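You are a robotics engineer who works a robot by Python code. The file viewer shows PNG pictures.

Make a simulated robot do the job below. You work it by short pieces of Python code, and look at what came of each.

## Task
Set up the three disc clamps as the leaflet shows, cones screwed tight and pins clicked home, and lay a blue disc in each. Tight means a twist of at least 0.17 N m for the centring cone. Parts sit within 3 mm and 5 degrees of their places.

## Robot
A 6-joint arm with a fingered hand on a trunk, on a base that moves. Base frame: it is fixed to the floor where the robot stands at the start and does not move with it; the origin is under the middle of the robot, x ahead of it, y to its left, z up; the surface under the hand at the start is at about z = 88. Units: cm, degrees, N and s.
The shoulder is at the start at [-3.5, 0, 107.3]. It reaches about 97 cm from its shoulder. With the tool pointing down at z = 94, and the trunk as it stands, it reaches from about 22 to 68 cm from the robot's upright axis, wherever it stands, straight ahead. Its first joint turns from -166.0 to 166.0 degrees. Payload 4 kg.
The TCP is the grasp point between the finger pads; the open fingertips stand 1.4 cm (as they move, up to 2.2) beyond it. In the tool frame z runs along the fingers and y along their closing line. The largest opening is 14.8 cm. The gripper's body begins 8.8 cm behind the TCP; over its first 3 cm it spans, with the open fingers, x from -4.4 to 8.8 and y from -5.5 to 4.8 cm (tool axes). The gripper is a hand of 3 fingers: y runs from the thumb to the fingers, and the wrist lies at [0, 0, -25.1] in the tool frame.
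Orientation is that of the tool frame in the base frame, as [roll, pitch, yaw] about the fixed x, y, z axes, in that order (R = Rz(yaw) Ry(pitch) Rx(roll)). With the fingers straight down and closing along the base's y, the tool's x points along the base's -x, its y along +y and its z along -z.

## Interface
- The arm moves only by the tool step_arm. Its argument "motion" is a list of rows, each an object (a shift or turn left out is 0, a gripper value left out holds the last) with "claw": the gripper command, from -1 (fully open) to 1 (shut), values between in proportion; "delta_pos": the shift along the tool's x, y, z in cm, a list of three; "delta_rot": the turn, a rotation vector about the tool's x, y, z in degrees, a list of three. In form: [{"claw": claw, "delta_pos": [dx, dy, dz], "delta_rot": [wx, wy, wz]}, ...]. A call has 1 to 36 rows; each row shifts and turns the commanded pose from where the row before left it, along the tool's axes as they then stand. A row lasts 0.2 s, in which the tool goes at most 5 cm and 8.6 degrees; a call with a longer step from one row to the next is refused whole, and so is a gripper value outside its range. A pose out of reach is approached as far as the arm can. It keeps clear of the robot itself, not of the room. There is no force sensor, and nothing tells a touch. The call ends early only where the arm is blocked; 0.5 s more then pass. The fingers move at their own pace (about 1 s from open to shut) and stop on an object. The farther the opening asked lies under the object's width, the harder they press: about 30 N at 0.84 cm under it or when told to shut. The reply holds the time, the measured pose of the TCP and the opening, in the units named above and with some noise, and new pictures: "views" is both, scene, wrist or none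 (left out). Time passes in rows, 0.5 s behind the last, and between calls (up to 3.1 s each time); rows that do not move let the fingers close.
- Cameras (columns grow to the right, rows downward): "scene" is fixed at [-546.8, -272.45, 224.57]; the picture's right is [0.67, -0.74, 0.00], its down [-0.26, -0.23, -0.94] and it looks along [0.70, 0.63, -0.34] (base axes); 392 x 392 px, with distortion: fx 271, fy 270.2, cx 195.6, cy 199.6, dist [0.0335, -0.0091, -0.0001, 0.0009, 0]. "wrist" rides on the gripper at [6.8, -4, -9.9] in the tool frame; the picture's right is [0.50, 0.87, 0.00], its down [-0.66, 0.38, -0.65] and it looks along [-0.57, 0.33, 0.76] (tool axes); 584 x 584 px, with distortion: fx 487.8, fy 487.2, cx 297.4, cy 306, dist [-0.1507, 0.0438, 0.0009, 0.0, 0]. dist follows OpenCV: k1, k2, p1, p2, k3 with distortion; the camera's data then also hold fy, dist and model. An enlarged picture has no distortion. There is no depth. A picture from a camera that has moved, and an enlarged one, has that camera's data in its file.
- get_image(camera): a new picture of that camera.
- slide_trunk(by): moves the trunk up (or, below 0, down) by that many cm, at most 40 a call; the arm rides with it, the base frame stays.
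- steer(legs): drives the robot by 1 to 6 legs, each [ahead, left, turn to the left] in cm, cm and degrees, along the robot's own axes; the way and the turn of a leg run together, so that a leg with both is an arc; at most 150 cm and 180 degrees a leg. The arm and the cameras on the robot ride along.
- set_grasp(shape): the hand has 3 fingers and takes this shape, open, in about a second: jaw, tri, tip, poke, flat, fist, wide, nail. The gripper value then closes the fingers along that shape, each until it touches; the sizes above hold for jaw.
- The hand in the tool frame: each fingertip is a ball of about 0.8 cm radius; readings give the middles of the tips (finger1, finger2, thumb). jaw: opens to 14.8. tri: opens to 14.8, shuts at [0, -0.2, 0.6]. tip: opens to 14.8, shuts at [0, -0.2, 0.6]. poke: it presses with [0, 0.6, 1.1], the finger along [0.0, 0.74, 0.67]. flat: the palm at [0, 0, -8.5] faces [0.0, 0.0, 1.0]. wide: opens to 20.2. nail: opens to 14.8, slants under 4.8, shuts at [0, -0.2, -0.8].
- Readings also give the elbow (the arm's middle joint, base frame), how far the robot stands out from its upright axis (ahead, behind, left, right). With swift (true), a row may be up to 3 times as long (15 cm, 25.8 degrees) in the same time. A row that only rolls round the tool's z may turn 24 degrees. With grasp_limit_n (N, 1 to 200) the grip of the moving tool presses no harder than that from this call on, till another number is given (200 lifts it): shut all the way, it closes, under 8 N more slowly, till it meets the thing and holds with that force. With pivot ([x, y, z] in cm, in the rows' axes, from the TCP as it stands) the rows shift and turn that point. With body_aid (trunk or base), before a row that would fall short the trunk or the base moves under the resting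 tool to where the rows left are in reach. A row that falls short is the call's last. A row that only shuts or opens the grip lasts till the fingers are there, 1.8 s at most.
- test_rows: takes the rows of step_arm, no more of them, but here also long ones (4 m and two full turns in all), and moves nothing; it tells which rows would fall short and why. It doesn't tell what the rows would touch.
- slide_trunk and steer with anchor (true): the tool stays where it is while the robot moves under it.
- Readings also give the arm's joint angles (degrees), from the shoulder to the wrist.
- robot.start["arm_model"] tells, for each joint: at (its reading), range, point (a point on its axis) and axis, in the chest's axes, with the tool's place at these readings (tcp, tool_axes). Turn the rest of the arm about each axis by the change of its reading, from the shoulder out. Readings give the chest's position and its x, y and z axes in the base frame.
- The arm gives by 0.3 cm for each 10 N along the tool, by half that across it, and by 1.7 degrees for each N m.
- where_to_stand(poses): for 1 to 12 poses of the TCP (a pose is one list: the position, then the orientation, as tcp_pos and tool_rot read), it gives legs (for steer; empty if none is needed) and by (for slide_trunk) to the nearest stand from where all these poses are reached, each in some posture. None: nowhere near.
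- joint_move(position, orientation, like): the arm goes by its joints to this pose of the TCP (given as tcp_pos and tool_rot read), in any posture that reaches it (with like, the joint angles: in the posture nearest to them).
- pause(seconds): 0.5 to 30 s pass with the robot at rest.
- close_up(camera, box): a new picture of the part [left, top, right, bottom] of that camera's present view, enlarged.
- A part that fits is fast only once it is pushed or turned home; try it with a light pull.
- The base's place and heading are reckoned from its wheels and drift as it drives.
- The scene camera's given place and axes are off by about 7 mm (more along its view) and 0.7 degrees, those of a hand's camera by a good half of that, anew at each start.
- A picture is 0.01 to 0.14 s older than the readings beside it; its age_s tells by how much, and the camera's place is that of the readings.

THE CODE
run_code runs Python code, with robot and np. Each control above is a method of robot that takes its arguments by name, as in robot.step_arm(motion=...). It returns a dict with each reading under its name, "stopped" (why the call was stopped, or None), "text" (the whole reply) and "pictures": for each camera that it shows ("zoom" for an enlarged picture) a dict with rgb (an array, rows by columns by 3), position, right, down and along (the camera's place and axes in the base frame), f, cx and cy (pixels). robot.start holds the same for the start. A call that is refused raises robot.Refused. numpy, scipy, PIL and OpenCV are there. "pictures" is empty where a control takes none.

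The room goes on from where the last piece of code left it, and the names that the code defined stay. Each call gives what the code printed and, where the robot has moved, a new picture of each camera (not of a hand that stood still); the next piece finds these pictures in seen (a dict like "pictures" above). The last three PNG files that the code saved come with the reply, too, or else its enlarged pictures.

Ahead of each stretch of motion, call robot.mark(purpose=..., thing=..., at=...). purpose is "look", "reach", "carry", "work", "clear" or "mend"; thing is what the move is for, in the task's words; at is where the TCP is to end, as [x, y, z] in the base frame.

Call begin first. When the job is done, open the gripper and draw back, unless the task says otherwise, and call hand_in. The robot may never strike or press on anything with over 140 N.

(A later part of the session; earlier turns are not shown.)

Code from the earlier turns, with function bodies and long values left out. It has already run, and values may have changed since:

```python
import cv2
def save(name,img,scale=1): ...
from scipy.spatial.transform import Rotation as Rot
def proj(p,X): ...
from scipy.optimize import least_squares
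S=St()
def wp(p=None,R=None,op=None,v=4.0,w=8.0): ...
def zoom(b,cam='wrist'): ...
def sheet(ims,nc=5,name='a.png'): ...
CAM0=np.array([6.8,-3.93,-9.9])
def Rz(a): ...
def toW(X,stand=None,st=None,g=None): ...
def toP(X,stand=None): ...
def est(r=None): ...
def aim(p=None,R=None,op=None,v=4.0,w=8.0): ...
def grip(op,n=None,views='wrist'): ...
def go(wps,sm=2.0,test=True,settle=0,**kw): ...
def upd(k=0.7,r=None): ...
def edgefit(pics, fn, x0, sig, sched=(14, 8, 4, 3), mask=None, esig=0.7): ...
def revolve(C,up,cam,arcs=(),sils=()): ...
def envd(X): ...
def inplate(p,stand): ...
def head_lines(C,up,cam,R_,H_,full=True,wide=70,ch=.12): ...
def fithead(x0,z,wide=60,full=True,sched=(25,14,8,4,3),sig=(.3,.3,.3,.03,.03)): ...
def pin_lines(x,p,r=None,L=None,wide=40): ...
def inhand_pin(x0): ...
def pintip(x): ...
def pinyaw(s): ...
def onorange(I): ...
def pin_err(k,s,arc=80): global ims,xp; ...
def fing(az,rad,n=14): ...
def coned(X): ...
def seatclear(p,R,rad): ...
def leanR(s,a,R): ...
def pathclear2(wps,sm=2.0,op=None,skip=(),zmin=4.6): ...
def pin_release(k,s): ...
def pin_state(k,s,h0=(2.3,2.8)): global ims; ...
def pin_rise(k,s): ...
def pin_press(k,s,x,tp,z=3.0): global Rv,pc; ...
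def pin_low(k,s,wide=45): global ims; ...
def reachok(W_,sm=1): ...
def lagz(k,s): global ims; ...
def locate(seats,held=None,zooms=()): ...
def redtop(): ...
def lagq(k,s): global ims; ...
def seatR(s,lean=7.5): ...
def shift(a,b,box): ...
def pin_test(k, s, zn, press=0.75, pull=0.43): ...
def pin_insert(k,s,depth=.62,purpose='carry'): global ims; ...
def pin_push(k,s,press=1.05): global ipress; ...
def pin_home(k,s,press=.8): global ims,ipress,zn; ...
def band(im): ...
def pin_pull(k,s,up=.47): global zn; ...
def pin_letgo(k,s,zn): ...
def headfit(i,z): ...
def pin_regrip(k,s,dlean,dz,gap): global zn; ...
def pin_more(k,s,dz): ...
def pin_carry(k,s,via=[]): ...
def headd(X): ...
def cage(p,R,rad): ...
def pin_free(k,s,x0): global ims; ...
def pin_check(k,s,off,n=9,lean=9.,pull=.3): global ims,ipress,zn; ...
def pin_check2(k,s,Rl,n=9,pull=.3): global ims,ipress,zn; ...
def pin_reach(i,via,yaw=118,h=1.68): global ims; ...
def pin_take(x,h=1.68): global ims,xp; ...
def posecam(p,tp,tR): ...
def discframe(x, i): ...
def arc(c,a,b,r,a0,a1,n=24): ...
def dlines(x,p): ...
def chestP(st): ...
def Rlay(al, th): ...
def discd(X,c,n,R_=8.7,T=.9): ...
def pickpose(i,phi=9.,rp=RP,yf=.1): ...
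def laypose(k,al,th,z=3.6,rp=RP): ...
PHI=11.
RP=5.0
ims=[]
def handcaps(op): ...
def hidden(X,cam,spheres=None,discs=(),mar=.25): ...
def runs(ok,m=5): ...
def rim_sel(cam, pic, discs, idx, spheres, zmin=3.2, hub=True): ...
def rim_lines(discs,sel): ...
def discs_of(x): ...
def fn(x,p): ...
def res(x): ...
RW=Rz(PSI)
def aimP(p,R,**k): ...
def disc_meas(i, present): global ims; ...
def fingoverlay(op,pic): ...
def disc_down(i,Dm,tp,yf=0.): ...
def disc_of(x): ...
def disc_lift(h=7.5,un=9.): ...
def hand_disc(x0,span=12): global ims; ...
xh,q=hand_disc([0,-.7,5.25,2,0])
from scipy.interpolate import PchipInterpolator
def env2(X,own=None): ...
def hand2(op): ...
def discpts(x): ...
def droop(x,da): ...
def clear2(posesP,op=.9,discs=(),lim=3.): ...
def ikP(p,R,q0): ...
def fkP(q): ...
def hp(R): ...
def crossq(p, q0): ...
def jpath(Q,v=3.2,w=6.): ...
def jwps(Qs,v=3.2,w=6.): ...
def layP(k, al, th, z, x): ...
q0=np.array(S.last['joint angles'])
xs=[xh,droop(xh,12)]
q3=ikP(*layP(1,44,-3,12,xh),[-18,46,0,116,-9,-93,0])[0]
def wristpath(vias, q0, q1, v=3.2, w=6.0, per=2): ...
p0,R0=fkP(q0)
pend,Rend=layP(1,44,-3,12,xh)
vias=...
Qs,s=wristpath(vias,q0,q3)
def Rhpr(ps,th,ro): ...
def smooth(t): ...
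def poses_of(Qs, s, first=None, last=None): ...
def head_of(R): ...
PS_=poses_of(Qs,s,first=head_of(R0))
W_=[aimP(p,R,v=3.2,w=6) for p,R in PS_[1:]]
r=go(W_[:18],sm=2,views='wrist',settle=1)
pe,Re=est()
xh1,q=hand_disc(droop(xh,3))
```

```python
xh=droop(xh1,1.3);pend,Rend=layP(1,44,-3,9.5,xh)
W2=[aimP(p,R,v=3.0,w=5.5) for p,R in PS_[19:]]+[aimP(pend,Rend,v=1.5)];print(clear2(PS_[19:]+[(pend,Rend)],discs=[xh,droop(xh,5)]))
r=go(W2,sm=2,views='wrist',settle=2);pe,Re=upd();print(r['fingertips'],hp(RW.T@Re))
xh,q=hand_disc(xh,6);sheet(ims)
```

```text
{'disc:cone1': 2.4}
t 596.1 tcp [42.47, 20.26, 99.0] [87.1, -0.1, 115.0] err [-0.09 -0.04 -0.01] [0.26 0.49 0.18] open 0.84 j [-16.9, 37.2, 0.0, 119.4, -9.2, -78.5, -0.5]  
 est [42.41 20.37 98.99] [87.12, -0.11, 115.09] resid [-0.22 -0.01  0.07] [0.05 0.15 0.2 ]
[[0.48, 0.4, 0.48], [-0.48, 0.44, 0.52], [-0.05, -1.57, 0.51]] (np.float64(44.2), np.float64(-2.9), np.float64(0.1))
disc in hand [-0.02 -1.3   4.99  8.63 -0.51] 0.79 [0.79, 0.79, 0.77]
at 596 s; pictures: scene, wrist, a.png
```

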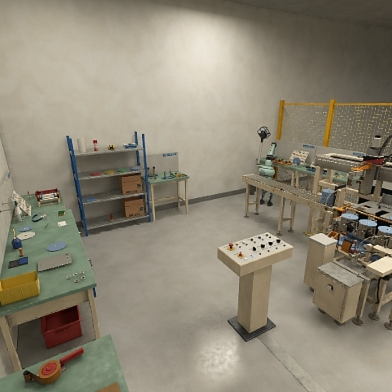

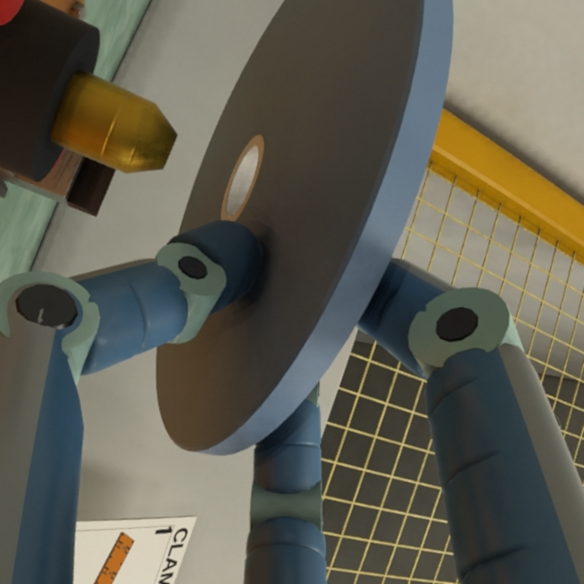

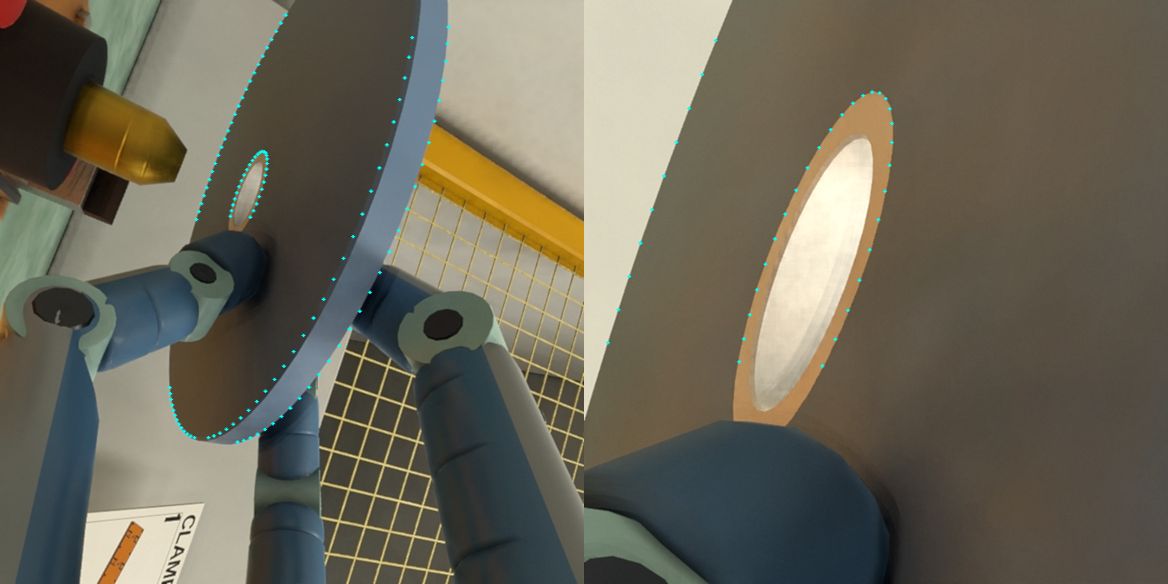

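```python
def cone_fit(k,x0=None,top=True):
    global ims
    pe,Re=est();tp,tR=toP(pe),RW.T@Re;c0=np.array([0,(2-k)*21.,0]);raw=posecam(S.last['pictures']['wrist'],tp,tR);cam=raw['position']
    PE=[posecam(zoom([0,0,230,230]),tp,tR)]
    def fn(x,p):
        L=revolve(c0+x[:3],np.array([0,0,1.]),cam,arcs=[(2.5,3.6,-80,80,24),(2.5,3.6,100,140,6),(2.5,3.6,220,260,6),(1.2,3.6,-70,70,10)]+([(x[4],x[3],-80,80,8)] if top else []),
                  sils=[(2.5,0,2.5,3.6,.1,.95,12),(1.2,3.6,1.2,6.,.35,.95,8)]+([(1.2,x[5],x[4],x[3],.1,.9,6)] if top else []));return L
    x0=np.r_[0,0,0,7.05,.6,6.] if x0 is None else x0
    C=[edgefit(PE,fn,x0+np.r_[dd,0,0,0],[.6,.6,.2,.2,.1,.2],sched=s) for dd,s in(([0,0,0],(40,25,14,8,5,3)),([0,0,0],(14,8,5,3)),([.25,0,0],(20,12,8,5,3)),([-.25,0,0],(20,12,8,5,3)))]
    x,q,ims=max(C,key=lambda t:t[1]);print('cone',x.round(2),round(q,2),[(c[0][:3].round(2).tolist(),round(c[1],2)) for c in C]);return c0+x[:3],tp,tR,x
cc,tp,tR,xc=cone_fit(1);c,n,_,T=disc_of(xh);hole=tp+tR@(c-n*T/2);print('hole',hole.round(2),'cone',cc.round(2),'normal',(tR@n).round(3),'cam',(tp+tR@CAM0).round(1));sheet(ims)
```

```text
cone [-0.09 -0.15 -0.16  7.01  0.6   6.  ] 0.99 [([-0.09, -0.15, -0.16], 0.99), ([-0.09, -0.15, -0.16], 0.99), ([-0.09, -0.15, -0.16], 0.99), ([-0.09, -0.16, -0.16], 0.99)]
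hole [-0.27 20.9   9.31] cone [-0.09 20.85 -0.16] normal [0.067 0.075 0.995] cam [-15.6  15.6   6.4]
at 596 s; pictures: a.png
```

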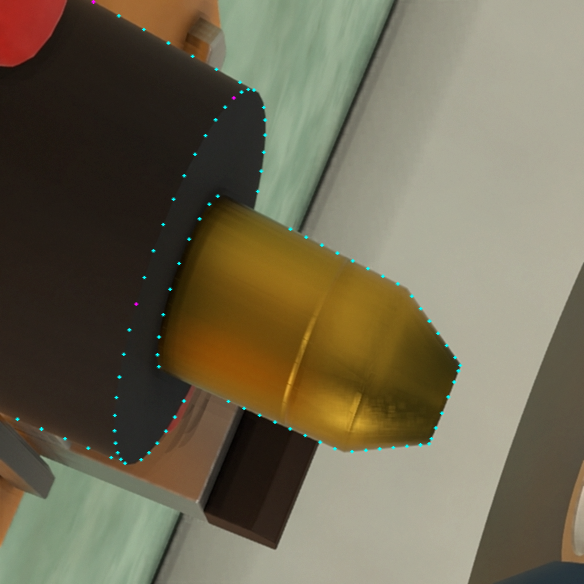

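```python
PIV=np.array([0,-.55,.35])
def pivpose(cc,al,th,zp,rp):
    R=Rlay(al,th);h=np.array([np.cos(np.radians(al)),np.sin(np.radians(al)),0]);return np.r_[cc[:2],cc[2]+zp]-rp*h-R@PIV,R
def interp(ps,n=6):
    out=[]
    for (p,R),(p2,R2) in zip(ps[:-1],ps[1:]):
        rv=Rot.from_matrix(R.T@R2).as_rotvec()
        out+=[(p+(p2-p)*t,R@Rot.from_rotvec(rv*t).as_matrix()) for t in np.linspace(0,1,n)]
    return out
c0=np.array([0,21.,0])
for th,zp in((-7,7.95),(-7,6.6),(-5,6.3),(0,5.8),(6,5.2),(12,4.6),(19,4.05)):
    print(th,zp,clear2([pivpose(c0,44,th,zp,4.72)],op=1.4,lim=1.6))
for th,zp,rp in((19,4.3,4.72),(24,4.45,7.),(26,4.5,9.5),(26,4.6,10.6),(30,9,12)):
    LAID=[1];print(th,zp,rp,clear2([pivpose(c0,44,th,zp,rp)],op=2.4,lim=1.6));LAID=[]
```

```text
-7 7.95 {}
-7 6.6 {'fing:plate': 0.8, 'fing:cone1': 1.5, 'fing:bolts': 1.0, 'body:plate': 0.9, 'body:bolts': 0.5, 'cam:table': 1.4}
-5 6.3 {'fing:plate': 0.7, 'fing:cone1': 1.4, 'fing:bolts': 0.9, 'body:plate': 1.1, 'body:bolts': 0.5, 'cam:table': 1.5}
0 5.8 {'fing:plate': 0.5, 'fing:cone1': 1.3, 'fing:bolts': 1.1, 'body:bolts': 0.9}
6 5.2 {'fing:plate': 0.5, 'fing:cone1': 1.3, 'fing:bolts': 1.2, 'body:bolts': 1.4}
12 4.6 {'fing:plate': 0.4, 'fing:cone1': 1.5, 'fing:bolts': 1.3}
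19 4.05 {'fing:plate': 0.5, 'fing:seat1-1': 1.5, 'fing:bolts': 1.5}
19 4.3 4.72 {'fing:plate': 0.5, 'fing:seat1-1': 1.5, 'fing:laid1': 0.1, 'fing:bolts': 1.5}
24 4.45 7.0 {'fing:plate': 1.1, 'fing:laid1': -0.1, 'fing:bolts': 0.6}
26 4.5 9.5 {'fing:plate': 1.4, 'fing:laid1': 0.6, 'fing:bolts': 0.8}
26 4.6 10.6 {'fing:plate': 1.6, 'fing:laid1': 1.1, 'fing:bolts': 0.9}
30 9 12 {}
at 596 s; pictures: none, as the robot has not moved
```

```python
import inspect
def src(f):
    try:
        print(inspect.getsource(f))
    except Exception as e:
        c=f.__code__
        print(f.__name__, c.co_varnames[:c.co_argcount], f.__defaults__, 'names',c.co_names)
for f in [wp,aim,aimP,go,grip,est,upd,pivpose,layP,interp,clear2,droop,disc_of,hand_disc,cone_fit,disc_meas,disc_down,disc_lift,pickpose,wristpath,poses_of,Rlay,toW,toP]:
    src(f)
from PIL import Image
Image.fromarray(np.zeros((8,8,3),np.uint8)).save('t.png')
```

```text
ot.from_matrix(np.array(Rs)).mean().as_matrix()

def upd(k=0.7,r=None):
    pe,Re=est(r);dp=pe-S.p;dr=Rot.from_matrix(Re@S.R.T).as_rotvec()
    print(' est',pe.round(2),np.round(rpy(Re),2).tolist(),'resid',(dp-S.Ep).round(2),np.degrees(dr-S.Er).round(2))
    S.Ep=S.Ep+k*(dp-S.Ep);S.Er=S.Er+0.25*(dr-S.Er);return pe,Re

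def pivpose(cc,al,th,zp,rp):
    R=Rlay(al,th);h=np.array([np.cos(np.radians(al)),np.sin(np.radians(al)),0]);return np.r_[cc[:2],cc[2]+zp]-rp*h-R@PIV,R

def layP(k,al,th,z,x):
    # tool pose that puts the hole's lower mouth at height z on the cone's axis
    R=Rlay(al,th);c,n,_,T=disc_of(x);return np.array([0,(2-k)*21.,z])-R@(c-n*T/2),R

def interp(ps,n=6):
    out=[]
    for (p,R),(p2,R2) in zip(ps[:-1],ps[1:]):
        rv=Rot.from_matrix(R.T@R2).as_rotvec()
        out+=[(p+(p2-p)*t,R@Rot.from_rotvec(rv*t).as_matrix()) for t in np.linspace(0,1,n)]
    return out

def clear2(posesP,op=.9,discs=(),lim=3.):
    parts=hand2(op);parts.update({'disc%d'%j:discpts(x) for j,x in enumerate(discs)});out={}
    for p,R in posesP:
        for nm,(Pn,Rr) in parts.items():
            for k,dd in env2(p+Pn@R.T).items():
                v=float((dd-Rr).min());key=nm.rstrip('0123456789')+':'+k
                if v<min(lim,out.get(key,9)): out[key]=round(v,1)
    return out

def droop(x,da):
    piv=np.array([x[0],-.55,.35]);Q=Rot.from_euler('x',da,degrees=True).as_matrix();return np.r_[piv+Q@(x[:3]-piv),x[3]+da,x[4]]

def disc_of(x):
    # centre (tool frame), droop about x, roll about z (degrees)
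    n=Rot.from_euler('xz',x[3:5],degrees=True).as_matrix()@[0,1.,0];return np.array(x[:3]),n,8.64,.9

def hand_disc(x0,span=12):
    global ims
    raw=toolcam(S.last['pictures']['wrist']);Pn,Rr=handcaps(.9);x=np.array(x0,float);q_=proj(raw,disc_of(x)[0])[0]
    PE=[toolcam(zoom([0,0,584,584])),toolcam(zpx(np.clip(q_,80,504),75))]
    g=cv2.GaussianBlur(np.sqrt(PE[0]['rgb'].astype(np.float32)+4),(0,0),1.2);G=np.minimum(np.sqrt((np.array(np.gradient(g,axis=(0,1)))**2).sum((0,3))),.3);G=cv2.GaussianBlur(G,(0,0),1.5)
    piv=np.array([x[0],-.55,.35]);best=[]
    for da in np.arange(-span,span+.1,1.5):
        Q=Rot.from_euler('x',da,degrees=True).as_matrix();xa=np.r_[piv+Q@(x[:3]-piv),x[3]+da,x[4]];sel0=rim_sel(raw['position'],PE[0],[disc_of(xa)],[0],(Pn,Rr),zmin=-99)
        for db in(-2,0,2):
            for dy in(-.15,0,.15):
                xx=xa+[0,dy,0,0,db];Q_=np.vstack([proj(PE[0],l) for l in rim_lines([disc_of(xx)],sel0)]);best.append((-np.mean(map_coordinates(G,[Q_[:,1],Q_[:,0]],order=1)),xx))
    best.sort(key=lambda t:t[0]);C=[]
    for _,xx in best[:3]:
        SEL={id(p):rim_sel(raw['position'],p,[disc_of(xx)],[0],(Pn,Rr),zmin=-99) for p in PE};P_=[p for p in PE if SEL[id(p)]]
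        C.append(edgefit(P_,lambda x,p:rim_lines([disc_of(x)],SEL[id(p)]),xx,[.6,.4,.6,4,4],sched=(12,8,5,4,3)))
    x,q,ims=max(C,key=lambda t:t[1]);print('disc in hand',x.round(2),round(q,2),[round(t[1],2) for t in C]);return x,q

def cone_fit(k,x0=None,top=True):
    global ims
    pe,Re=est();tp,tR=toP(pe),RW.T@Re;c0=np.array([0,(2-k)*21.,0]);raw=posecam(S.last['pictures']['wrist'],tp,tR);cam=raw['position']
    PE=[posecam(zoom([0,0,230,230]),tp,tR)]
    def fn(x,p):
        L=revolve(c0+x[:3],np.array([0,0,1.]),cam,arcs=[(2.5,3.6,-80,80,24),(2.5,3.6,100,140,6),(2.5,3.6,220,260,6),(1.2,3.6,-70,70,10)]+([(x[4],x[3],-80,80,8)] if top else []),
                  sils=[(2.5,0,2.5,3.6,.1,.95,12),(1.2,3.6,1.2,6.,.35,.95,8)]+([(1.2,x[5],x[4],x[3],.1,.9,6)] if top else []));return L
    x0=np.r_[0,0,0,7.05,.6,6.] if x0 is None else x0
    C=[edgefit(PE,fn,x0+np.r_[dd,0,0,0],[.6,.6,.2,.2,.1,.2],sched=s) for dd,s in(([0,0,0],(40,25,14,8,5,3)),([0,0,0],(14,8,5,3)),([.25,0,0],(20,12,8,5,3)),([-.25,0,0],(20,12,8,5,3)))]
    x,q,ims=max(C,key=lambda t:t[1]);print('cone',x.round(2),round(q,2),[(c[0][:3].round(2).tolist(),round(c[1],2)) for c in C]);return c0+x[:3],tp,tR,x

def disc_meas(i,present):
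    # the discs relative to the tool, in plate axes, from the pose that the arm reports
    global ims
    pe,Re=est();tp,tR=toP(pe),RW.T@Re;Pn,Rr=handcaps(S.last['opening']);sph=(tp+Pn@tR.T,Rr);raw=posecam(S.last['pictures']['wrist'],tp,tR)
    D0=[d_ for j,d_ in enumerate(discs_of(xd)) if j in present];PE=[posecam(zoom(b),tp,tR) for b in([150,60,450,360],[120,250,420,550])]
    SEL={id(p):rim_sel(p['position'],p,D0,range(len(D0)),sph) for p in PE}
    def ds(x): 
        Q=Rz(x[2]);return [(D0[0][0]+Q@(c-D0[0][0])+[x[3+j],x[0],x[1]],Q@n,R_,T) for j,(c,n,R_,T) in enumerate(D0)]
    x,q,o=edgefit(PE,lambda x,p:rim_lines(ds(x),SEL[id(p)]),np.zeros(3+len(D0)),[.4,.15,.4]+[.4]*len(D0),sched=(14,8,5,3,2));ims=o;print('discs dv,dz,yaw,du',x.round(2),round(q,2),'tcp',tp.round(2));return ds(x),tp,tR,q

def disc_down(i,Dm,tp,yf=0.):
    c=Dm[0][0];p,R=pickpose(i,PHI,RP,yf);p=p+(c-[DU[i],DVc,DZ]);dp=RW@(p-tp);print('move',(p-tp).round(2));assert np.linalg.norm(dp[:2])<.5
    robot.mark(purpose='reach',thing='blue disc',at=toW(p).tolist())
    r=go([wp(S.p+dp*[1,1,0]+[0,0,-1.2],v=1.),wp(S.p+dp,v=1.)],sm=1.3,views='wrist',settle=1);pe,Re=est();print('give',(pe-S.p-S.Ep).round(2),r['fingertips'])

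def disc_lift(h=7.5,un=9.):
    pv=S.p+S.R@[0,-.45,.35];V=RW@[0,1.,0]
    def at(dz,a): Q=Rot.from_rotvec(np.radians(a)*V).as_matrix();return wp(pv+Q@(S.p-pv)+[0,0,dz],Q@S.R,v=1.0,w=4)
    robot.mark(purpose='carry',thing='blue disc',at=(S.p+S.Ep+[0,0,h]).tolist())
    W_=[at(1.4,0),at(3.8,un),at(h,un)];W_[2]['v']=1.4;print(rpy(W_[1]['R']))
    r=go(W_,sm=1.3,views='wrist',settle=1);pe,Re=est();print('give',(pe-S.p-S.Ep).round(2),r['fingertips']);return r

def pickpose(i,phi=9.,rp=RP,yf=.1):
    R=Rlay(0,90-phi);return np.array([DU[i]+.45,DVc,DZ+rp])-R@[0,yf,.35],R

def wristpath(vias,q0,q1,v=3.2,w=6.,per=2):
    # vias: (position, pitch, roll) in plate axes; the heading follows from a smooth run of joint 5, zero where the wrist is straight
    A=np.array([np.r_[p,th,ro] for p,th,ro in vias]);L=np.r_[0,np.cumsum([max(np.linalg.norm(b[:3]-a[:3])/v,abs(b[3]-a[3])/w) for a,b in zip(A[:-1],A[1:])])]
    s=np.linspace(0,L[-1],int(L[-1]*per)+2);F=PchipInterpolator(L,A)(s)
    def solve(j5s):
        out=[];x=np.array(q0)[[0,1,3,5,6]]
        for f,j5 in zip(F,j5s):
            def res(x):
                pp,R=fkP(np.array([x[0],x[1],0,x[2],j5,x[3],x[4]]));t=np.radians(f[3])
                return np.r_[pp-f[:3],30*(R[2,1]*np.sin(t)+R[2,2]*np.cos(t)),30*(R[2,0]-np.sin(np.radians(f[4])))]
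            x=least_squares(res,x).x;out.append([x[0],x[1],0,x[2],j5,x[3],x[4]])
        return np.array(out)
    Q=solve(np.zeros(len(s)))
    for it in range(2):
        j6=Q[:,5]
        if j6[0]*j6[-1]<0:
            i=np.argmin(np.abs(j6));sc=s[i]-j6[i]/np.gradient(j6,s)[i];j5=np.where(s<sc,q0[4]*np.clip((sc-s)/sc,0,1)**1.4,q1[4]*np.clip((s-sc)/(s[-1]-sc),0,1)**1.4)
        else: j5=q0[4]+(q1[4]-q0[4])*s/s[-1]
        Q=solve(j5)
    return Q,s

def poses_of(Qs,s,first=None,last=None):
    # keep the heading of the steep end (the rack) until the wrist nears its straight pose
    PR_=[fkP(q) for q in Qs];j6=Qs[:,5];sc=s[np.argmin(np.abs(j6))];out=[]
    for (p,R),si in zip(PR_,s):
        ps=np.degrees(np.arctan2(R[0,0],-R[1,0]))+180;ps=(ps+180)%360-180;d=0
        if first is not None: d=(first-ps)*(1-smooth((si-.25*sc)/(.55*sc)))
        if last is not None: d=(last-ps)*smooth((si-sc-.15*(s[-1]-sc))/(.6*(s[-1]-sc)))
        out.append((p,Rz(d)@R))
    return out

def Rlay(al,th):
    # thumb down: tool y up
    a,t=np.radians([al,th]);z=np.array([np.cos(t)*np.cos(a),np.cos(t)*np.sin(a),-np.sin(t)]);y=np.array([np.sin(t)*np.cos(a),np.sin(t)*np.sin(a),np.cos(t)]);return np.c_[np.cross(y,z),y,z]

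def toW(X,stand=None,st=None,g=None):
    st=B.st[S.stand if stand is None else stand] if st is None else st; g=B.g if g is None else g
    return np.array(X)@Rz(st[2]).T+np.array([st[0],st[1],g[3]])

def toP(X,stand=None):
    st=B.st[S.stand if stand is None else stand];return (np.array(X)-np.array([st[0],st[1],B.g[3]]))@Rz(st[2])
at 596 s; pictures: t.png
```

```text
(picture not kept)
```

```python
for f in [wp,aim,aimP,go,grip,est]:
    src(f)
print(PIV,cc,xh,S.p,S.Ep,np.degrees(S.Er))
r=robot.get_image(camera='wrist');save('w.png',r['pictures']['wrist']['rgb'],1.5)
```

```text
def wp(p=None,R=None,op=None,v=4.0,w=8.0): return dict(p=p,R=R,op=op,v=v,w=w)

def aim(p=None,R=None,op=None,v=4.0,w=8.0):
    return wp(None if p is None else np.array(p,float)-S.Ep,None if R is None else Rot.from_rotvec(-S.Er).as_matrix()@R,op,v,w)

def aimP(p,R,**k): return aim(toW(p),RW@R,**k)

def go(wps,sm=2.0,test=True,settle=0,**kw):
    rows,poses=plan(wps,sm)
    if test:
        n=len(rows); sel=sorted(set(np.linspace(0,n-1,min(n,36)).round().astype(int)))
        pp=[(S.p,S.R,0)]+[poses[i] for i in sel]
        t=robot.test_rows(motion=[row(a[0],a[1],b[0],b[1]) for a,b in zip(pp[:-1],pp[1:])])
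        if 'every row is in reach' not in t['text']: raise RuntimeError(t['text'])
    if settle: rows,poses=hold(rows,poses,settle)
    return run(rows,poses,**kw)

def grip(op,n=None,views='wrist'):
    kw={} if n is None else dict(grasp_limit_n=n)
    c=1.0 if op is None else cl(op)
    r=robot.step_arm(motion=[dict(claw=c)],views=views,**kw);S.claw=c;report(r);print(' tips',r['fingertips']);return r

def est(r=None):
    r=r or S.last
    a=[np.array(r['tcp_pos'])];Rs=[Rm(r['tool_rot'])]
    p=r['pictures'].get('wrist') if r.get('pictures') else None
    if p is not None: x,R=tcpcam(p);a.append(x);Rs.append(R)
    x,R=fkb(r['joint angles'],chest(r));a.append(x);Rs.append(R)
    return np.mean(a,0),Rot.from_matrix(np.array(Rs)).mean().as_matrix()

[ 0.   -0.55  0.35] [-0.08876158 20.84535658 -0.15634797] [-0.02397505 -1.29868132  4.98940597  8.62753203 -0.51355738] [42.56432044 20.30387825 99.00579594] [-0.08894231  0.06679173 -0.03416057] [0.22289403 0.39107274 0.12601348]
at 596 s; pictures: w.png
```

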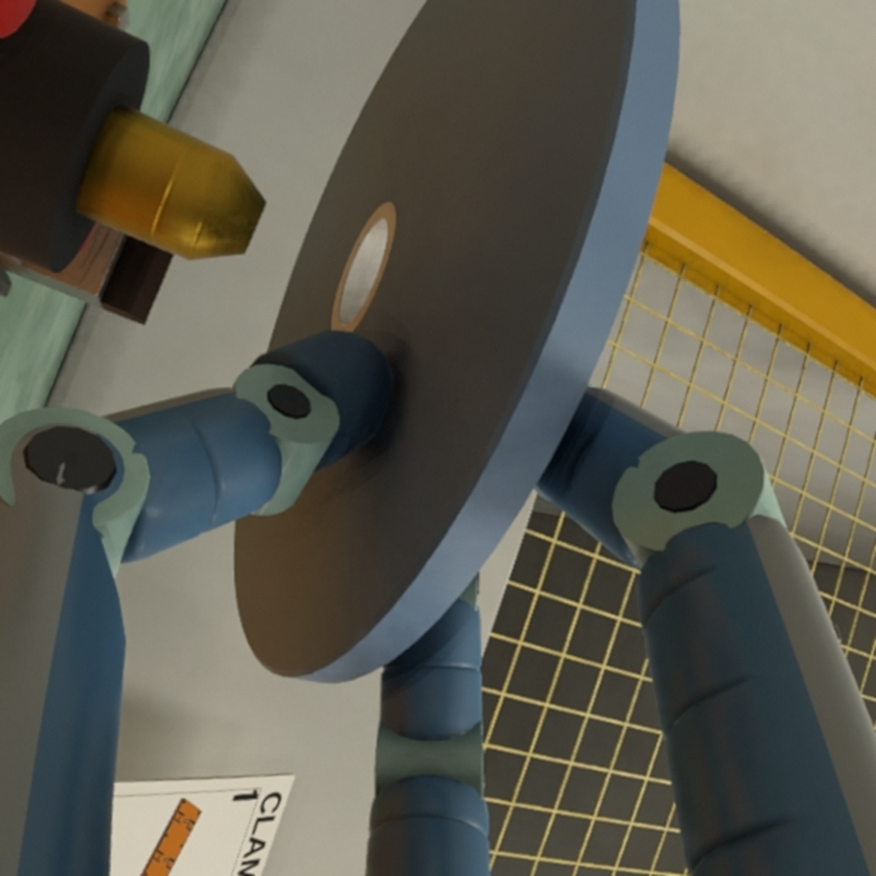

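```python
def mouth(p,R,x):
    c,n,_,T=disc_of(x);m=p+R@(c-n*T/2);nn=R@n;return m,nn,np.degrees(np.arccos(nn[2]))
pe,Re=est();tp,tR=toP(pe),RW.T@Re
print('now',[np.round(a,2) for a in mouth(tp,tR,xh)])
for th,zp in [(-7,7.95),(-7,6.6),(-5,6.3),(0,5.8)]:
    p,R=pivpose(cc,44,th,zp,4.72);print(th,zp,p.round(2),[np.round(a,2) for a in mouth(p,R,xh)],clear2([(p,R)],.9,[xh],1.5))
```

```text
now [array([-0.27, 20.9 ,  9.31]), array([0.07, 0.07, 0.99]), np.float64(5.76)]
-7 7.95 [-3.78 17.28  8.3 ] [array([-0.1 , 20.8 ,  7.17]), array([0.01, 0.03, 1.  ]), np.float64(1.71)] {'disc:cone1': 1.3}
-7 6.6 [-3.78 17.28  6.95] [array([-0.1 , 20.8 ,  5.82]), array([0.01, 0.03, 1.  ]), np.float64(1.71)] {'fing:plate': 0.8, 'fing:bolts': 0.8, 'body:plate': 0.8, 'body:bolts': 0.3, 'cam:table': 1.3, 'disc:seat1+1': 0.9, 'disc:seat1-1': 1.0, 'disc:cone1': 0.7}
-5 6.3 [-3.77 17.29  6.66] [array([-0.11, 20.78,  5.35]), array([0.04, 0.05, 1.  ]), np.float64(3.66)] {'fing:plate': 0.7, 'fing:bolts': 0.8, 'body:plate': 0.9, 'body:bolts': 0.3, 'cam:table': 1.4, 'disc:seat1+1': 0.4, 'disc:seat1-1': 0.8, 'disc:cone1': 0.6}
0 5.8 [-3.74 17.32  6.19] [array([-0.18, 20.72,  4.45]), array([0.1 , 0.11, 0.99]), np.float64(8.64)] {'fing:plate': 0.5, 'fing:cone1': 1.5, 'fing:bolts': 0.9, 'body:plate': 1.4, 'body:bolts': 0.8, 'disc:seat1+1': -0.1, 'disc:seat1-1': 0.4, 'disc:cone1': 0.5}
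at 596 s; pictures: none, as the robot has not moved
```

```python
p,R=pivpose(cc,44,-7,7.95,4.72)
pe,Re=pivpose(cc,44,19,4.05,4.72)
robot.mark(purpose='carry',thing='blue disc',at=toW(pe).tolist())
r=go([aimP(p,R,v=.8,w=2.0)],sm=1.3,views='wrist',settle=1)
upd(.7)
xh,q=hand_disc(xh,span=4)
c2,tp,tR,xc=cone_fit(1)
print('cone',c2.round(2),'mouth',[np.round(a,2) for a in mouth(tp,tR,xh)])
z=zoom([20,20,320,320]);save('w.png',z['rgb'],1.5)
```

```text
t 597.5 tcp [42.31, 20.26, 96.46] [83.0, 0.1, 115.0] err [-0.23  0.13 -0.06] [0.13 0.35 0.23] open 0.84 j [-16.6, 43.6, 0.0, 117.1, -9.4, -86.8, -1.2]  
 est [42.28 20.27 96.51] [82.99, 0.1, 114.97] resid [-0.17  0.08  0.03] [-0.09 -0.05  0.07]
disc in hand [ 0.   -1.32  4.91  9.25 -0.36] 0.68 [0.65, 0.56, 0.68]
cone [-0.06 -0.17 -0.2   7.03  0.6   5.99] 0.95 [([-0.06, -0.17, -0.2], 0.94), ([-0.05, -0.17, -0.01], 0.88), ([-0.05, -0.17, -0.2], 0.94), ([-0.06, -0.17, -0.2], 0.95)]
cone [-0.06 20.83 -0.2 ] mouth [array([-0.36, 20.78,  7.17]), array([0.02, 0.03, 1.  ]), np.float64(2.29)]
at 598 s; pictures: scene, wrist, w.png
```

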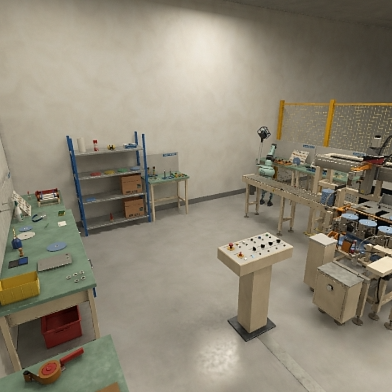

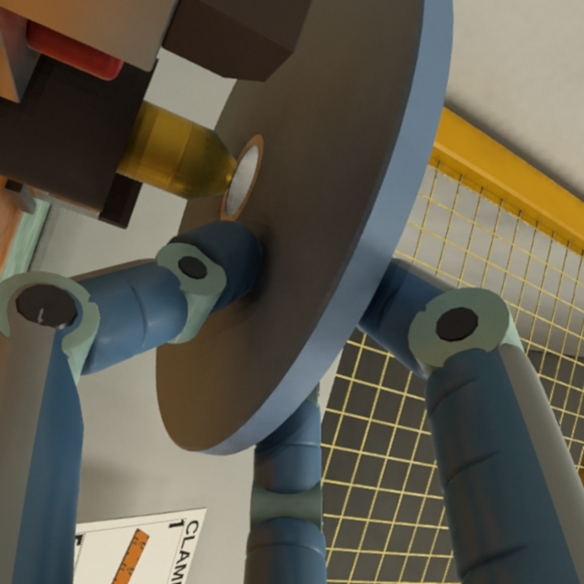

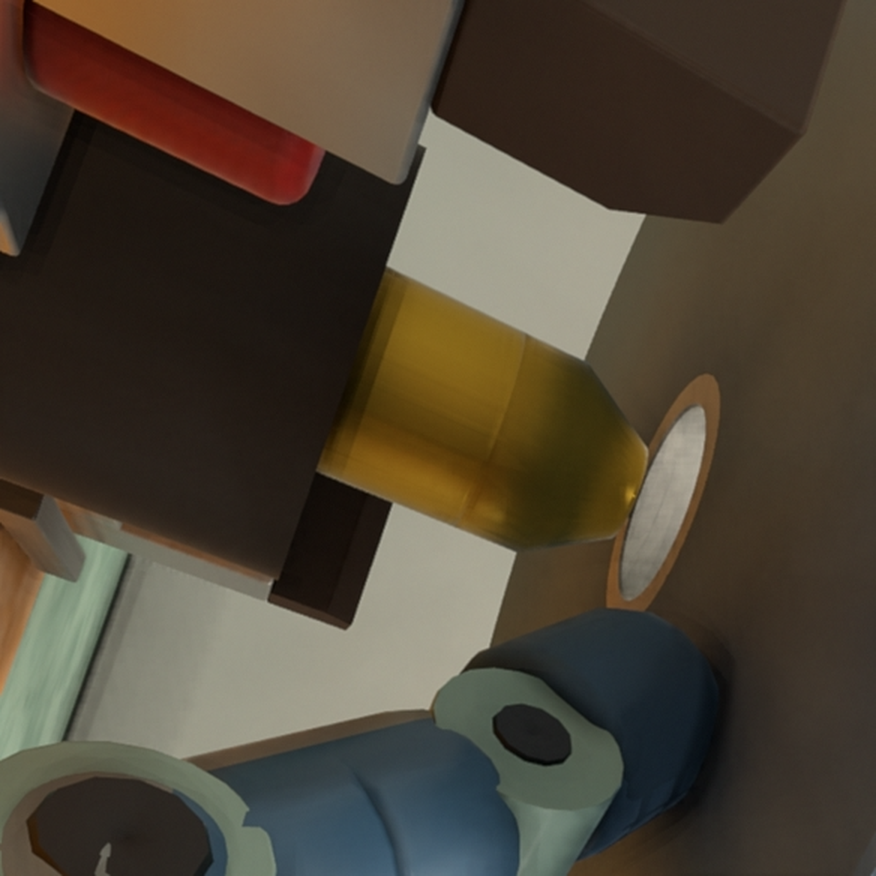

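```python
cc=(cc+c2)/2
m,_,_=mouth(tp,tR,xh);print(tp.round(2),(cc-m).round(2))
p0,R0=pivpose(cc,44,-7,7.95,4.72)
off=(tp+np.r_[(cc-m)[:2]*.85,0]-p0)*[1,1,0];print('off',off.round(2))
cc_=cc+off
PS=[pivpose(cc_,44,th,zp,4.72) for th,zp in[(-7,7.6),(-7,6.7),(-5,6.35)]]
for p,R in PS: print(p.round(2),[np.round(a,2) for a in mouth(p,R,xh)],clear2([(p,R)],.9,[xh],1.))
r=go([aimP(p,R,v=.45,w=1.2) for p,R in PS],sm=1.2,views='wrist',settle=1)
pe,Re=est();print('give',(pe-S.p-S.Ep).round(2))
xh2,q=hand_disc(xh,span=4);tp,tR=toP(pe),RW.T@Re
print('mouth',[np.round(a,2) for a in mouth(tp,tR,xh2)])
z=zoom([20,20,320,320]);save('w.png',z['rgb'],1.5)
```

```text
[-3.97 17.3   8.33] [ 0.29  0.05 -7.35]
off [0.04 0.07 0.  ]
[-3.72 17.34  7.92] [array([-0.11, 20.83,  6.76]), array([0.02, 0.03, 1.  ]), np.float64(2.28)] {}
[-3.72 17.34  7.02] [array([-0.11, 20.83,  5.86]), array([0.02, 0.03, 1.  ]), np.float64(2.28)] {'fing:plate': 0.9, 'fing:bolts': 0.9, 'body:plate': 0.9, 'body:bolts': 0.4, 'disc:seat1+1': 0.9, 'disc:cone1': 0.7}
[-3.71 17.35  6.69] [array([-0.13, 20.81,  5.35]), array([0.05, 0.06, 1.  ]), np.float64(4.26)] {'fing:plate': 0.7, 'fing:bolts': 0.8, 'body:plate': 1.0, 'body:bolts': 0.4, 'disc:seat1+1': 0.4, 'disc:seat1-1': 0.9, 'disc:cone1': 0.6}
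t 599.0 tcp [42.49, 20.22, 94.96] [84.6, 0.0, 115.0] err [-0.26  0.1   0.07] [0.37 0.02 0.25] open 0.83 j [-16.5, 44.8, 0.0, 116.5, -9.4, -85.6, -1.2]  
give [-0.13  0.02  0.19]
disc in hand [-0.02 -1.09  5.01  6.45 -0.66] 0.72 [0.72, 0.71, 0.53]
mouth [array([-0.18, 20.85,  5.8 ]), array([0.01, 0.02, 1.  ]), np.float64(1.27)]
at 599 s; pictures: scene, wrist, w.png
```

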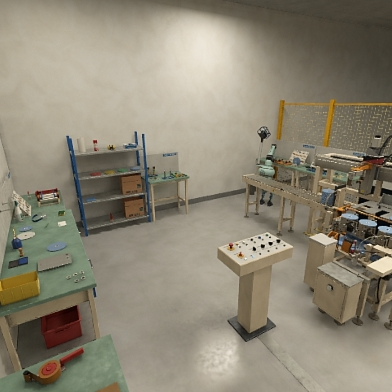

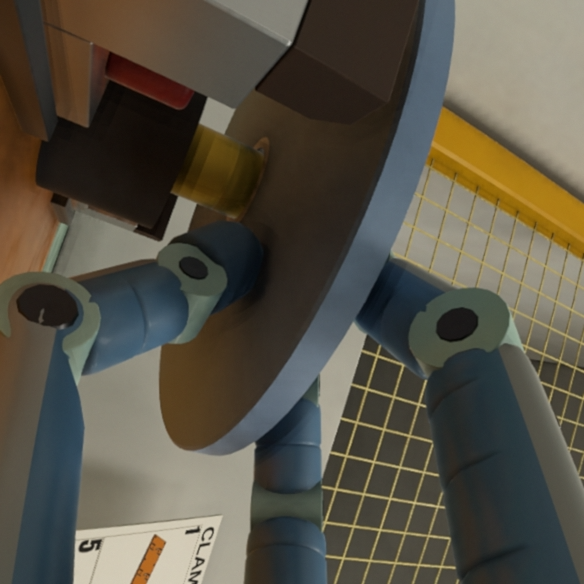

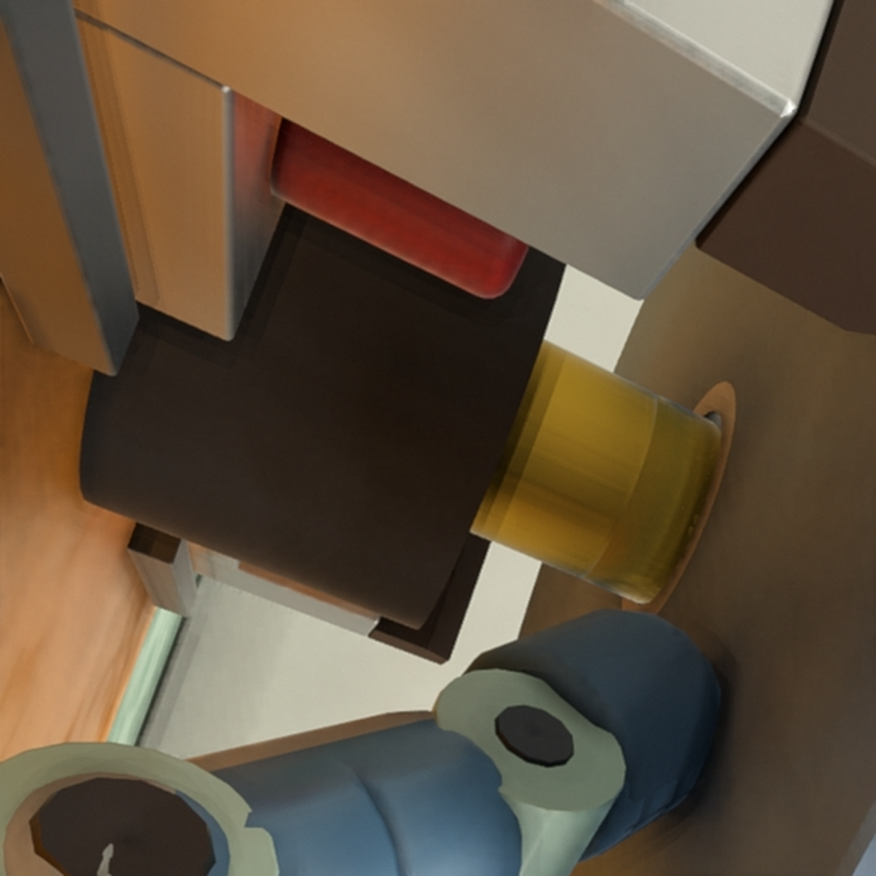

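```python
c3,tp,tR,xc=cone_fit(1,top=False)
z=posecam(zoom([190,120,300,230]),tp,tR)
im=np.clip((z['rgb']/255.)**.6*255*1.1,0,255).astype(np.uint8).copy()
m,nn,_=mouth(tp,tR,xh2)
def circ(c,n,r_,N=48):
    a=np.cross(n,[1,0,0]);a/=np.linalg.norm(a);b=np.cross(n,a);t=np.linspace(0,2*np.pi,N);return c+r_*(np.outer(np.cos(t),a)+np.outer(np.sin(t),b))
im2=im.copy()
for c_,n_,r_,col in[(m,nn,1.25,(0,255,0)),(m,nn,1.5,(0,255,0)),(c3+[0,0,6.],np.array([0,0,1.]),1.2,(255,0,0))]:
    for q_ in proj(z,circ(c_,n_,r_)): cv2.circle(im2,tuple(int(round(v)) for v in q_),1,col,-1)
save('w.png',np.hstack([im,im2]),1)
print(c3,m,z['position'])
```

```text
cone [ 0.02 -0.18  0.05  7.05  0.6   6.  ] 0.78 [([0.05, -0.18, 0.05], 0.76), ([0.05, -0.18, 0.05], 0.76), ([0.06, -0.18, 0.05], 0.76), ([0.02, -0.18, 0.05], 0.78)]
[ 0.01852579 20.81604042  0.04903868] [-0.17743224 20.84755604  5.80255279] [-15.7033636   15.86715692   2.23904486]
at 599 s; pictures: w.png
```

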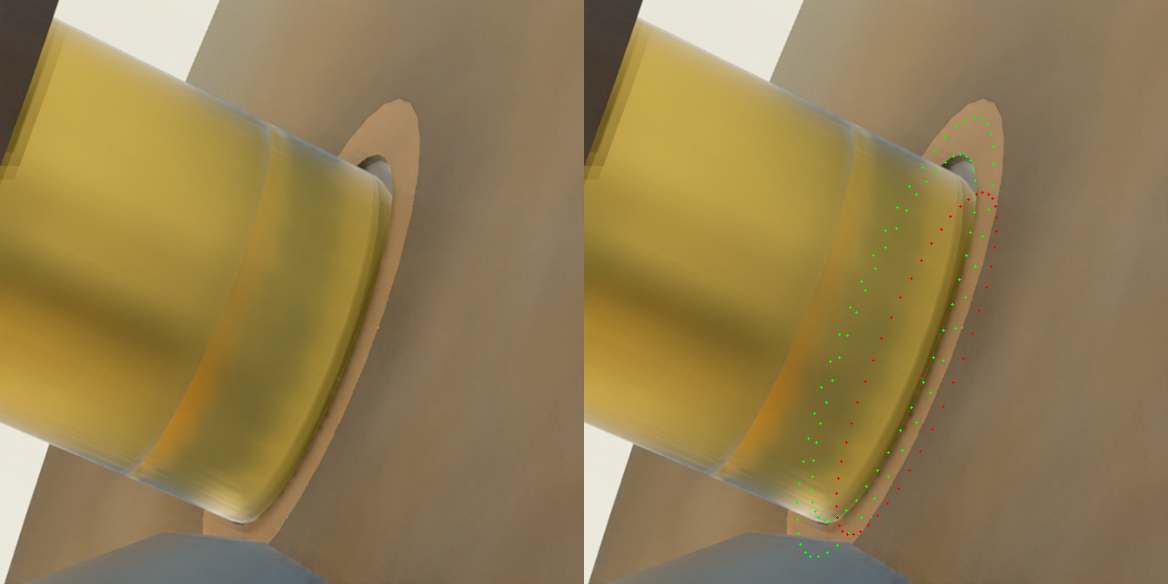

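```python
cc_=cc_+[.12,-.05,0]
PS=[pivpose(cc_,44,th,zp,4.72) for th,zp in[(-3.5,6.3),(1,5.85)]]
for p,R in PS: print(p.round(2),[np.round(a,2) for a in mouth(p,R,xh2)],clear2([(p,R)],.9,[xh2],1.))
r=go([aimP(p,R,v=.3,w=1.2) for p,R in PS],sm=1.2,views='wrist',settle=1)
pe,Re=est();print('give',(pe-S.p-S.Ep).round(2))
xh3,q=hand_disc(xh2,span=7.5);tp,tR=toP(pe),RW.T@Re
print('mouth',[np.round(a,2) for a in mouth(tp,tR,xh3)])
z=zoom([20,20,320,320]);save('w.png',z['rgb'],1.5)
```

```text
[-3.58 17.31  6.65] [array([ 0.06, 20.8 ,  5.41]), array([0.03, 0.04, 1.  ]), np.float64(3.02)] {'fing:plate': 0.7, 'fing:bolts': 0.9, 'body:bolts': 0.6, 'disc:seat1+1': 0.4, 'disc:seat1-1': 0.9, 'disc:cone1': 0.7}
[-3.55 17.34  6.23] [array([ 0.01, 20.75,  4.6 ]), array([0.09, 0.1 , 0.99]), np.float64(7.47)] {'fing:plate': 0.7, 'body:bolts': 1.0, 'disc:seat1+1': 0.2, 'disc:seat1-1': 0.6, 'disc:cone1': 0.6}
t 600.7 tcp [42.47, 20.11, 94.44] [90.8, 0.1, 115.1] err [-0.43  0.05  0.01] [0.19 0.16 0.35] open 0.81 j [-16.5, 41.5, 0.0, 117.9, -9.5, -77.5, -0.9]  
give [-0.19  0.04 -0.  ]
disc in hand [ 0.06 -1.08  4.97  6.05 -0.94] 0.76 [0.76, 0.65, 0.64]
mouth [array([-0.27, 20.77,  4.62]), array([0.07, 0.1 , 0.99]), np.float64(7.02)]
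at 601 s; pictures: scene, wrist, w.png
```

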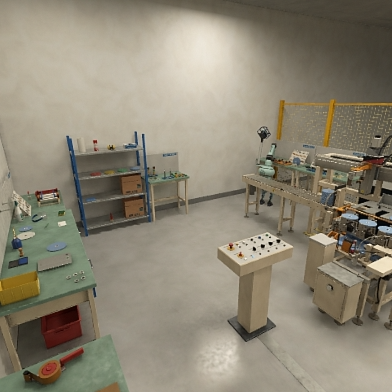

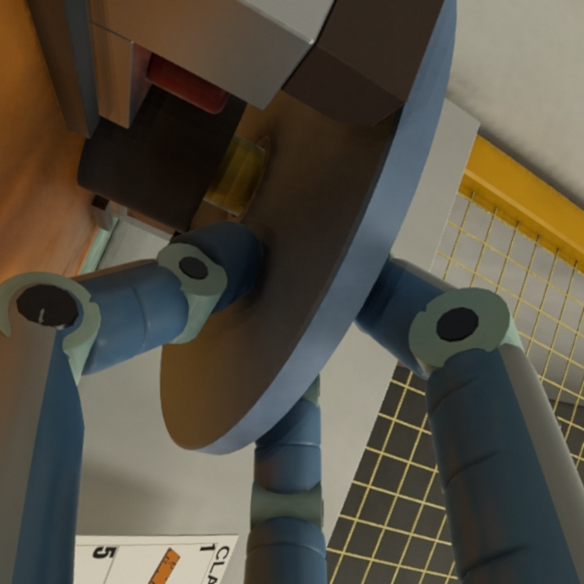

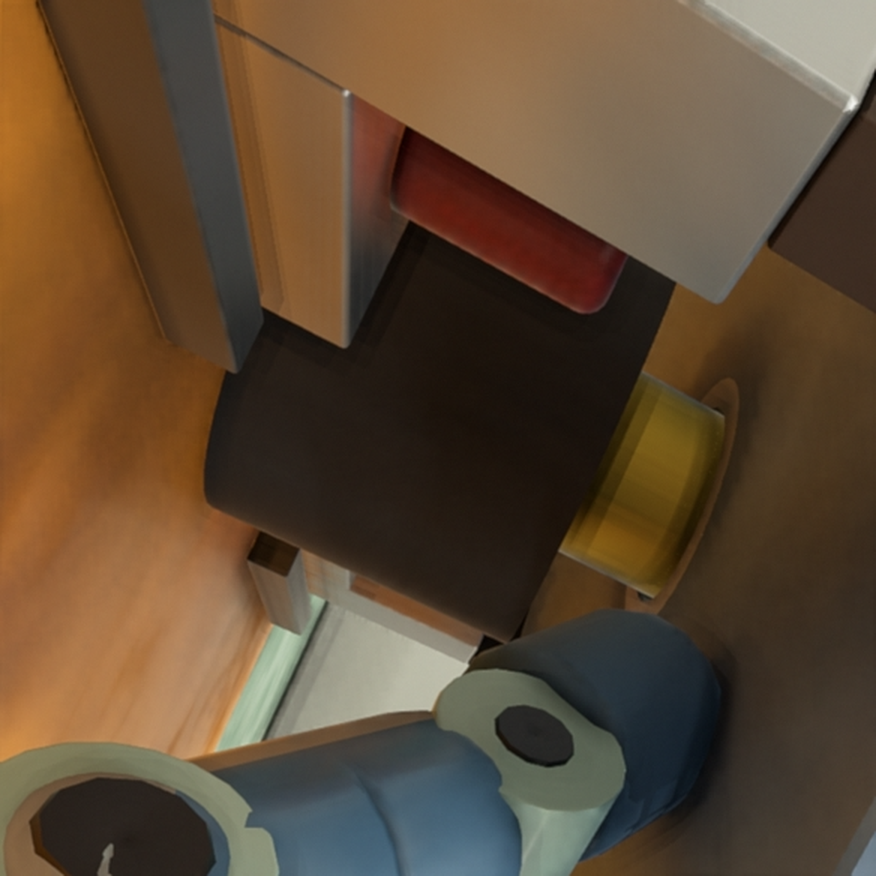

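```python
cc_=cc_+[-.14,-.02,0]
PS=[pivpose(cc_,44,th,zp,4.72) for th,zp in[(6,5.25),(12,4.65),(19,4.15)]]
for p,R in PS: print(p.round(2),clear2([(p,R)],.9,[],1.))
r=go([aimP(p,R,v=.4,w=2.0) for p,R in PS],sm=1.2,views='wrist',settle=1,grasp_limit_n=10)
pe,Re=est();print('give',(pe-S.p-S.Ep).round(2),r['fingertips'])
tp,tR=toP(pe),RW.T@Re
xh4,q=hand_disc(droop(xh3,-24),span=7.5)
print('mouth',[np.round(a,2) for a in mouth(tp,tR,xh4)])
z=zoom([20,20,420,420]);save('w.png',z['rgb'],1.5)
```

```text
[-3.65 17.36  5.65] {'fing:plate': 0.5}
[-3.61 17.4   5.08] {'fing:plate': 0.4}
[-3.55 17.45  4.6 ] {'fing:plate': 0.6}
t 603.4 tcp [42.66, 20.2, 93.07] [108.4, -0.2, 114.9] err [-0.27  0.04  0.26] [ 0.63 -0.08  0.15] open 0.78 j [-17.2, 33.5, 0.0, 117.7, -9.2, -51.8, 0.4]  
give [-0.11 -0.05  0.24] [[0.48, 0.4, 0.48], [-0.48, 0.44, 0.52], [0.08, -1.81, 0.78]]
disc in hand [  0.07   0.8    4.93 -18.53  -0.07] 0.87 [0.74, 0.83, 0.87]
mouth [array([-0.16, 20.85,  3.6 ]), array([ 0., -0.,  1.]), np.float64(0.17)]
at 603 s; pictures: scene, wrist, w.png
```

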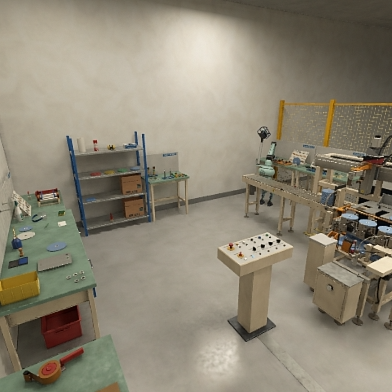

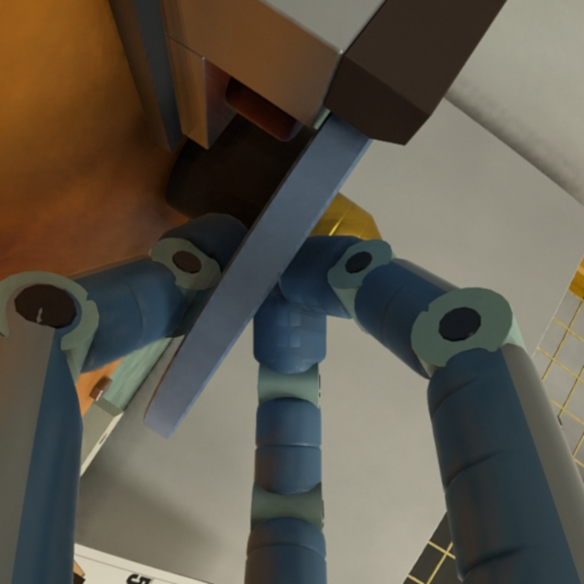

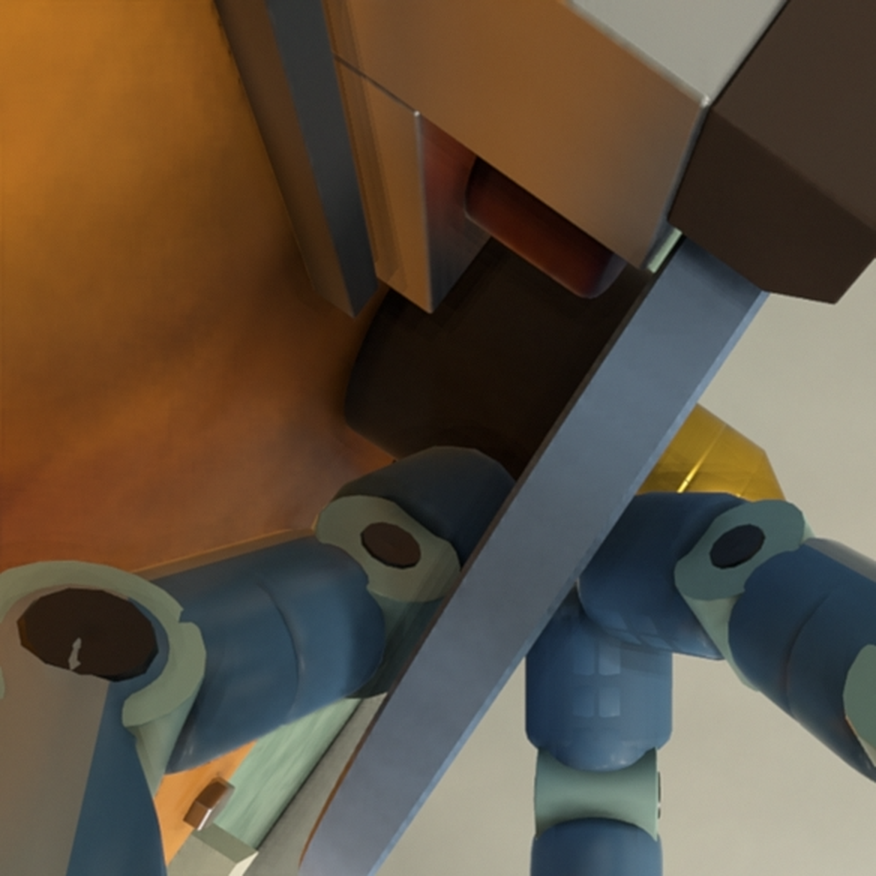

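```python
LAID=[1]
c0=np.r_[cc_[:2],0.]
# true cone axis in the arm's reckoning vs the model's (0,21)
sh=np.array([0,21,0])-np.r_[cc[:2],0]
for op in(2.2,2.4,2.6):
  for seq in ([(19,4.3,4.72),(24,4.4,7.0),(26,4.5,9.5),(26,4.6,10.6),(30,9,12)],[(19,4.4,4.72),(24,4.5,7.0),(26,4.6,9.5),(27,4.8,10.6),(32,9,11.5)]):
    PS=[pivpose(c0+sh,44,*s) for s in seq]
    print(op,seq[0],[clear2(interp(PS[i:i+2]),op,[],1.) for i in range(4)])
Pn,Rr=handcaps(2.4);print(Pn[np.argsort(-Pn[:,2])[:3]].round(2))
qn=np.array(S.last['joint angles']);print(qn)
p,R=pickpose(1,PHI,RP,0.);print(ikP(p+[0,0,6.3],R,[-50,10,0,120,5,30,-10]))
```

```text
2.2 (19, 4.3, 4.72) [{'fing:plate': 0.5, 'fing:laid1': -0.1, 'fing:bolts': 0.6}, {'fing:laid1': -0.2, 'fing:bolts': 0.5}, {'fing:laid1': 0.6, 'fing:bolts': 0.9}, {}]
2.2 (19, 4.4, 4.72) [{'fing:plate': 0.6, 'fing:laid1': -0.2, 'fing:bolts': 0.7}, {'fing:laid1': -0.3, 'fing:bolts': 0.6}, {'fing:laid1': 0.7, 'fing:bolts': 1.0}, {}]
2.4 (19, 4.3, 4.72) [{'fing:plate': 0.5, 'fing:laid1': -0.0, 'fing:bolts': 0.5}, {'fing:laid1': -0.1, 'fing:bolts': 0.5}, {'fing:laid1': 0.6, 'fing:bolts': 0.8}, {'fing:bolts': 0.9}]
2.4 (19, 4.4, 4.72) [{'fing:plate': 0.6, 'fing:laid1': -0.1, 'fing:bolts': 0.6}, {'fing:laid1': -0.2, 'fing:bolts': 0.6}, {'fing:laid1': 0.7, 'fing:bolts': 0.9}, {}]
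2.6 (19, 4.3, 4.72) [{'fing:plate': 0.4, 'fing:laid1': 0.0, 'fing:bolts': 0.5}, {'fing:laid1': 0.0, 'fing:bolts': 0.4}, {'fing:laid1': 0.6, 'fing:bolts': 0.7}, {'fing:bolts': 0.9}]
2.6 (19, 4.4, 4.72) [{'fing:plate': 0.5, 'fing:laid1': -0.1, 'fing:bolts': 0.6}, {'fing:laid1': -0.1, 'fing:bolts': 0.5}, {'fing:laid1': 0.7, 'fing:bolts': 0.8}, {}]
[[ 0.   -2.53  0.35]
 [ 2.19  1.26  0.35]
 [-2.19  1.26  0.35]]
[-17.2  33.5   0.  117.7  -9.2 -51.8   0.4]
(array([ 41.3,  25. ,   0. ,  71.8,  11.4,  66. , -25.5]), 0.0)
at 603 s; pictures: none, as the robot has not moved
```

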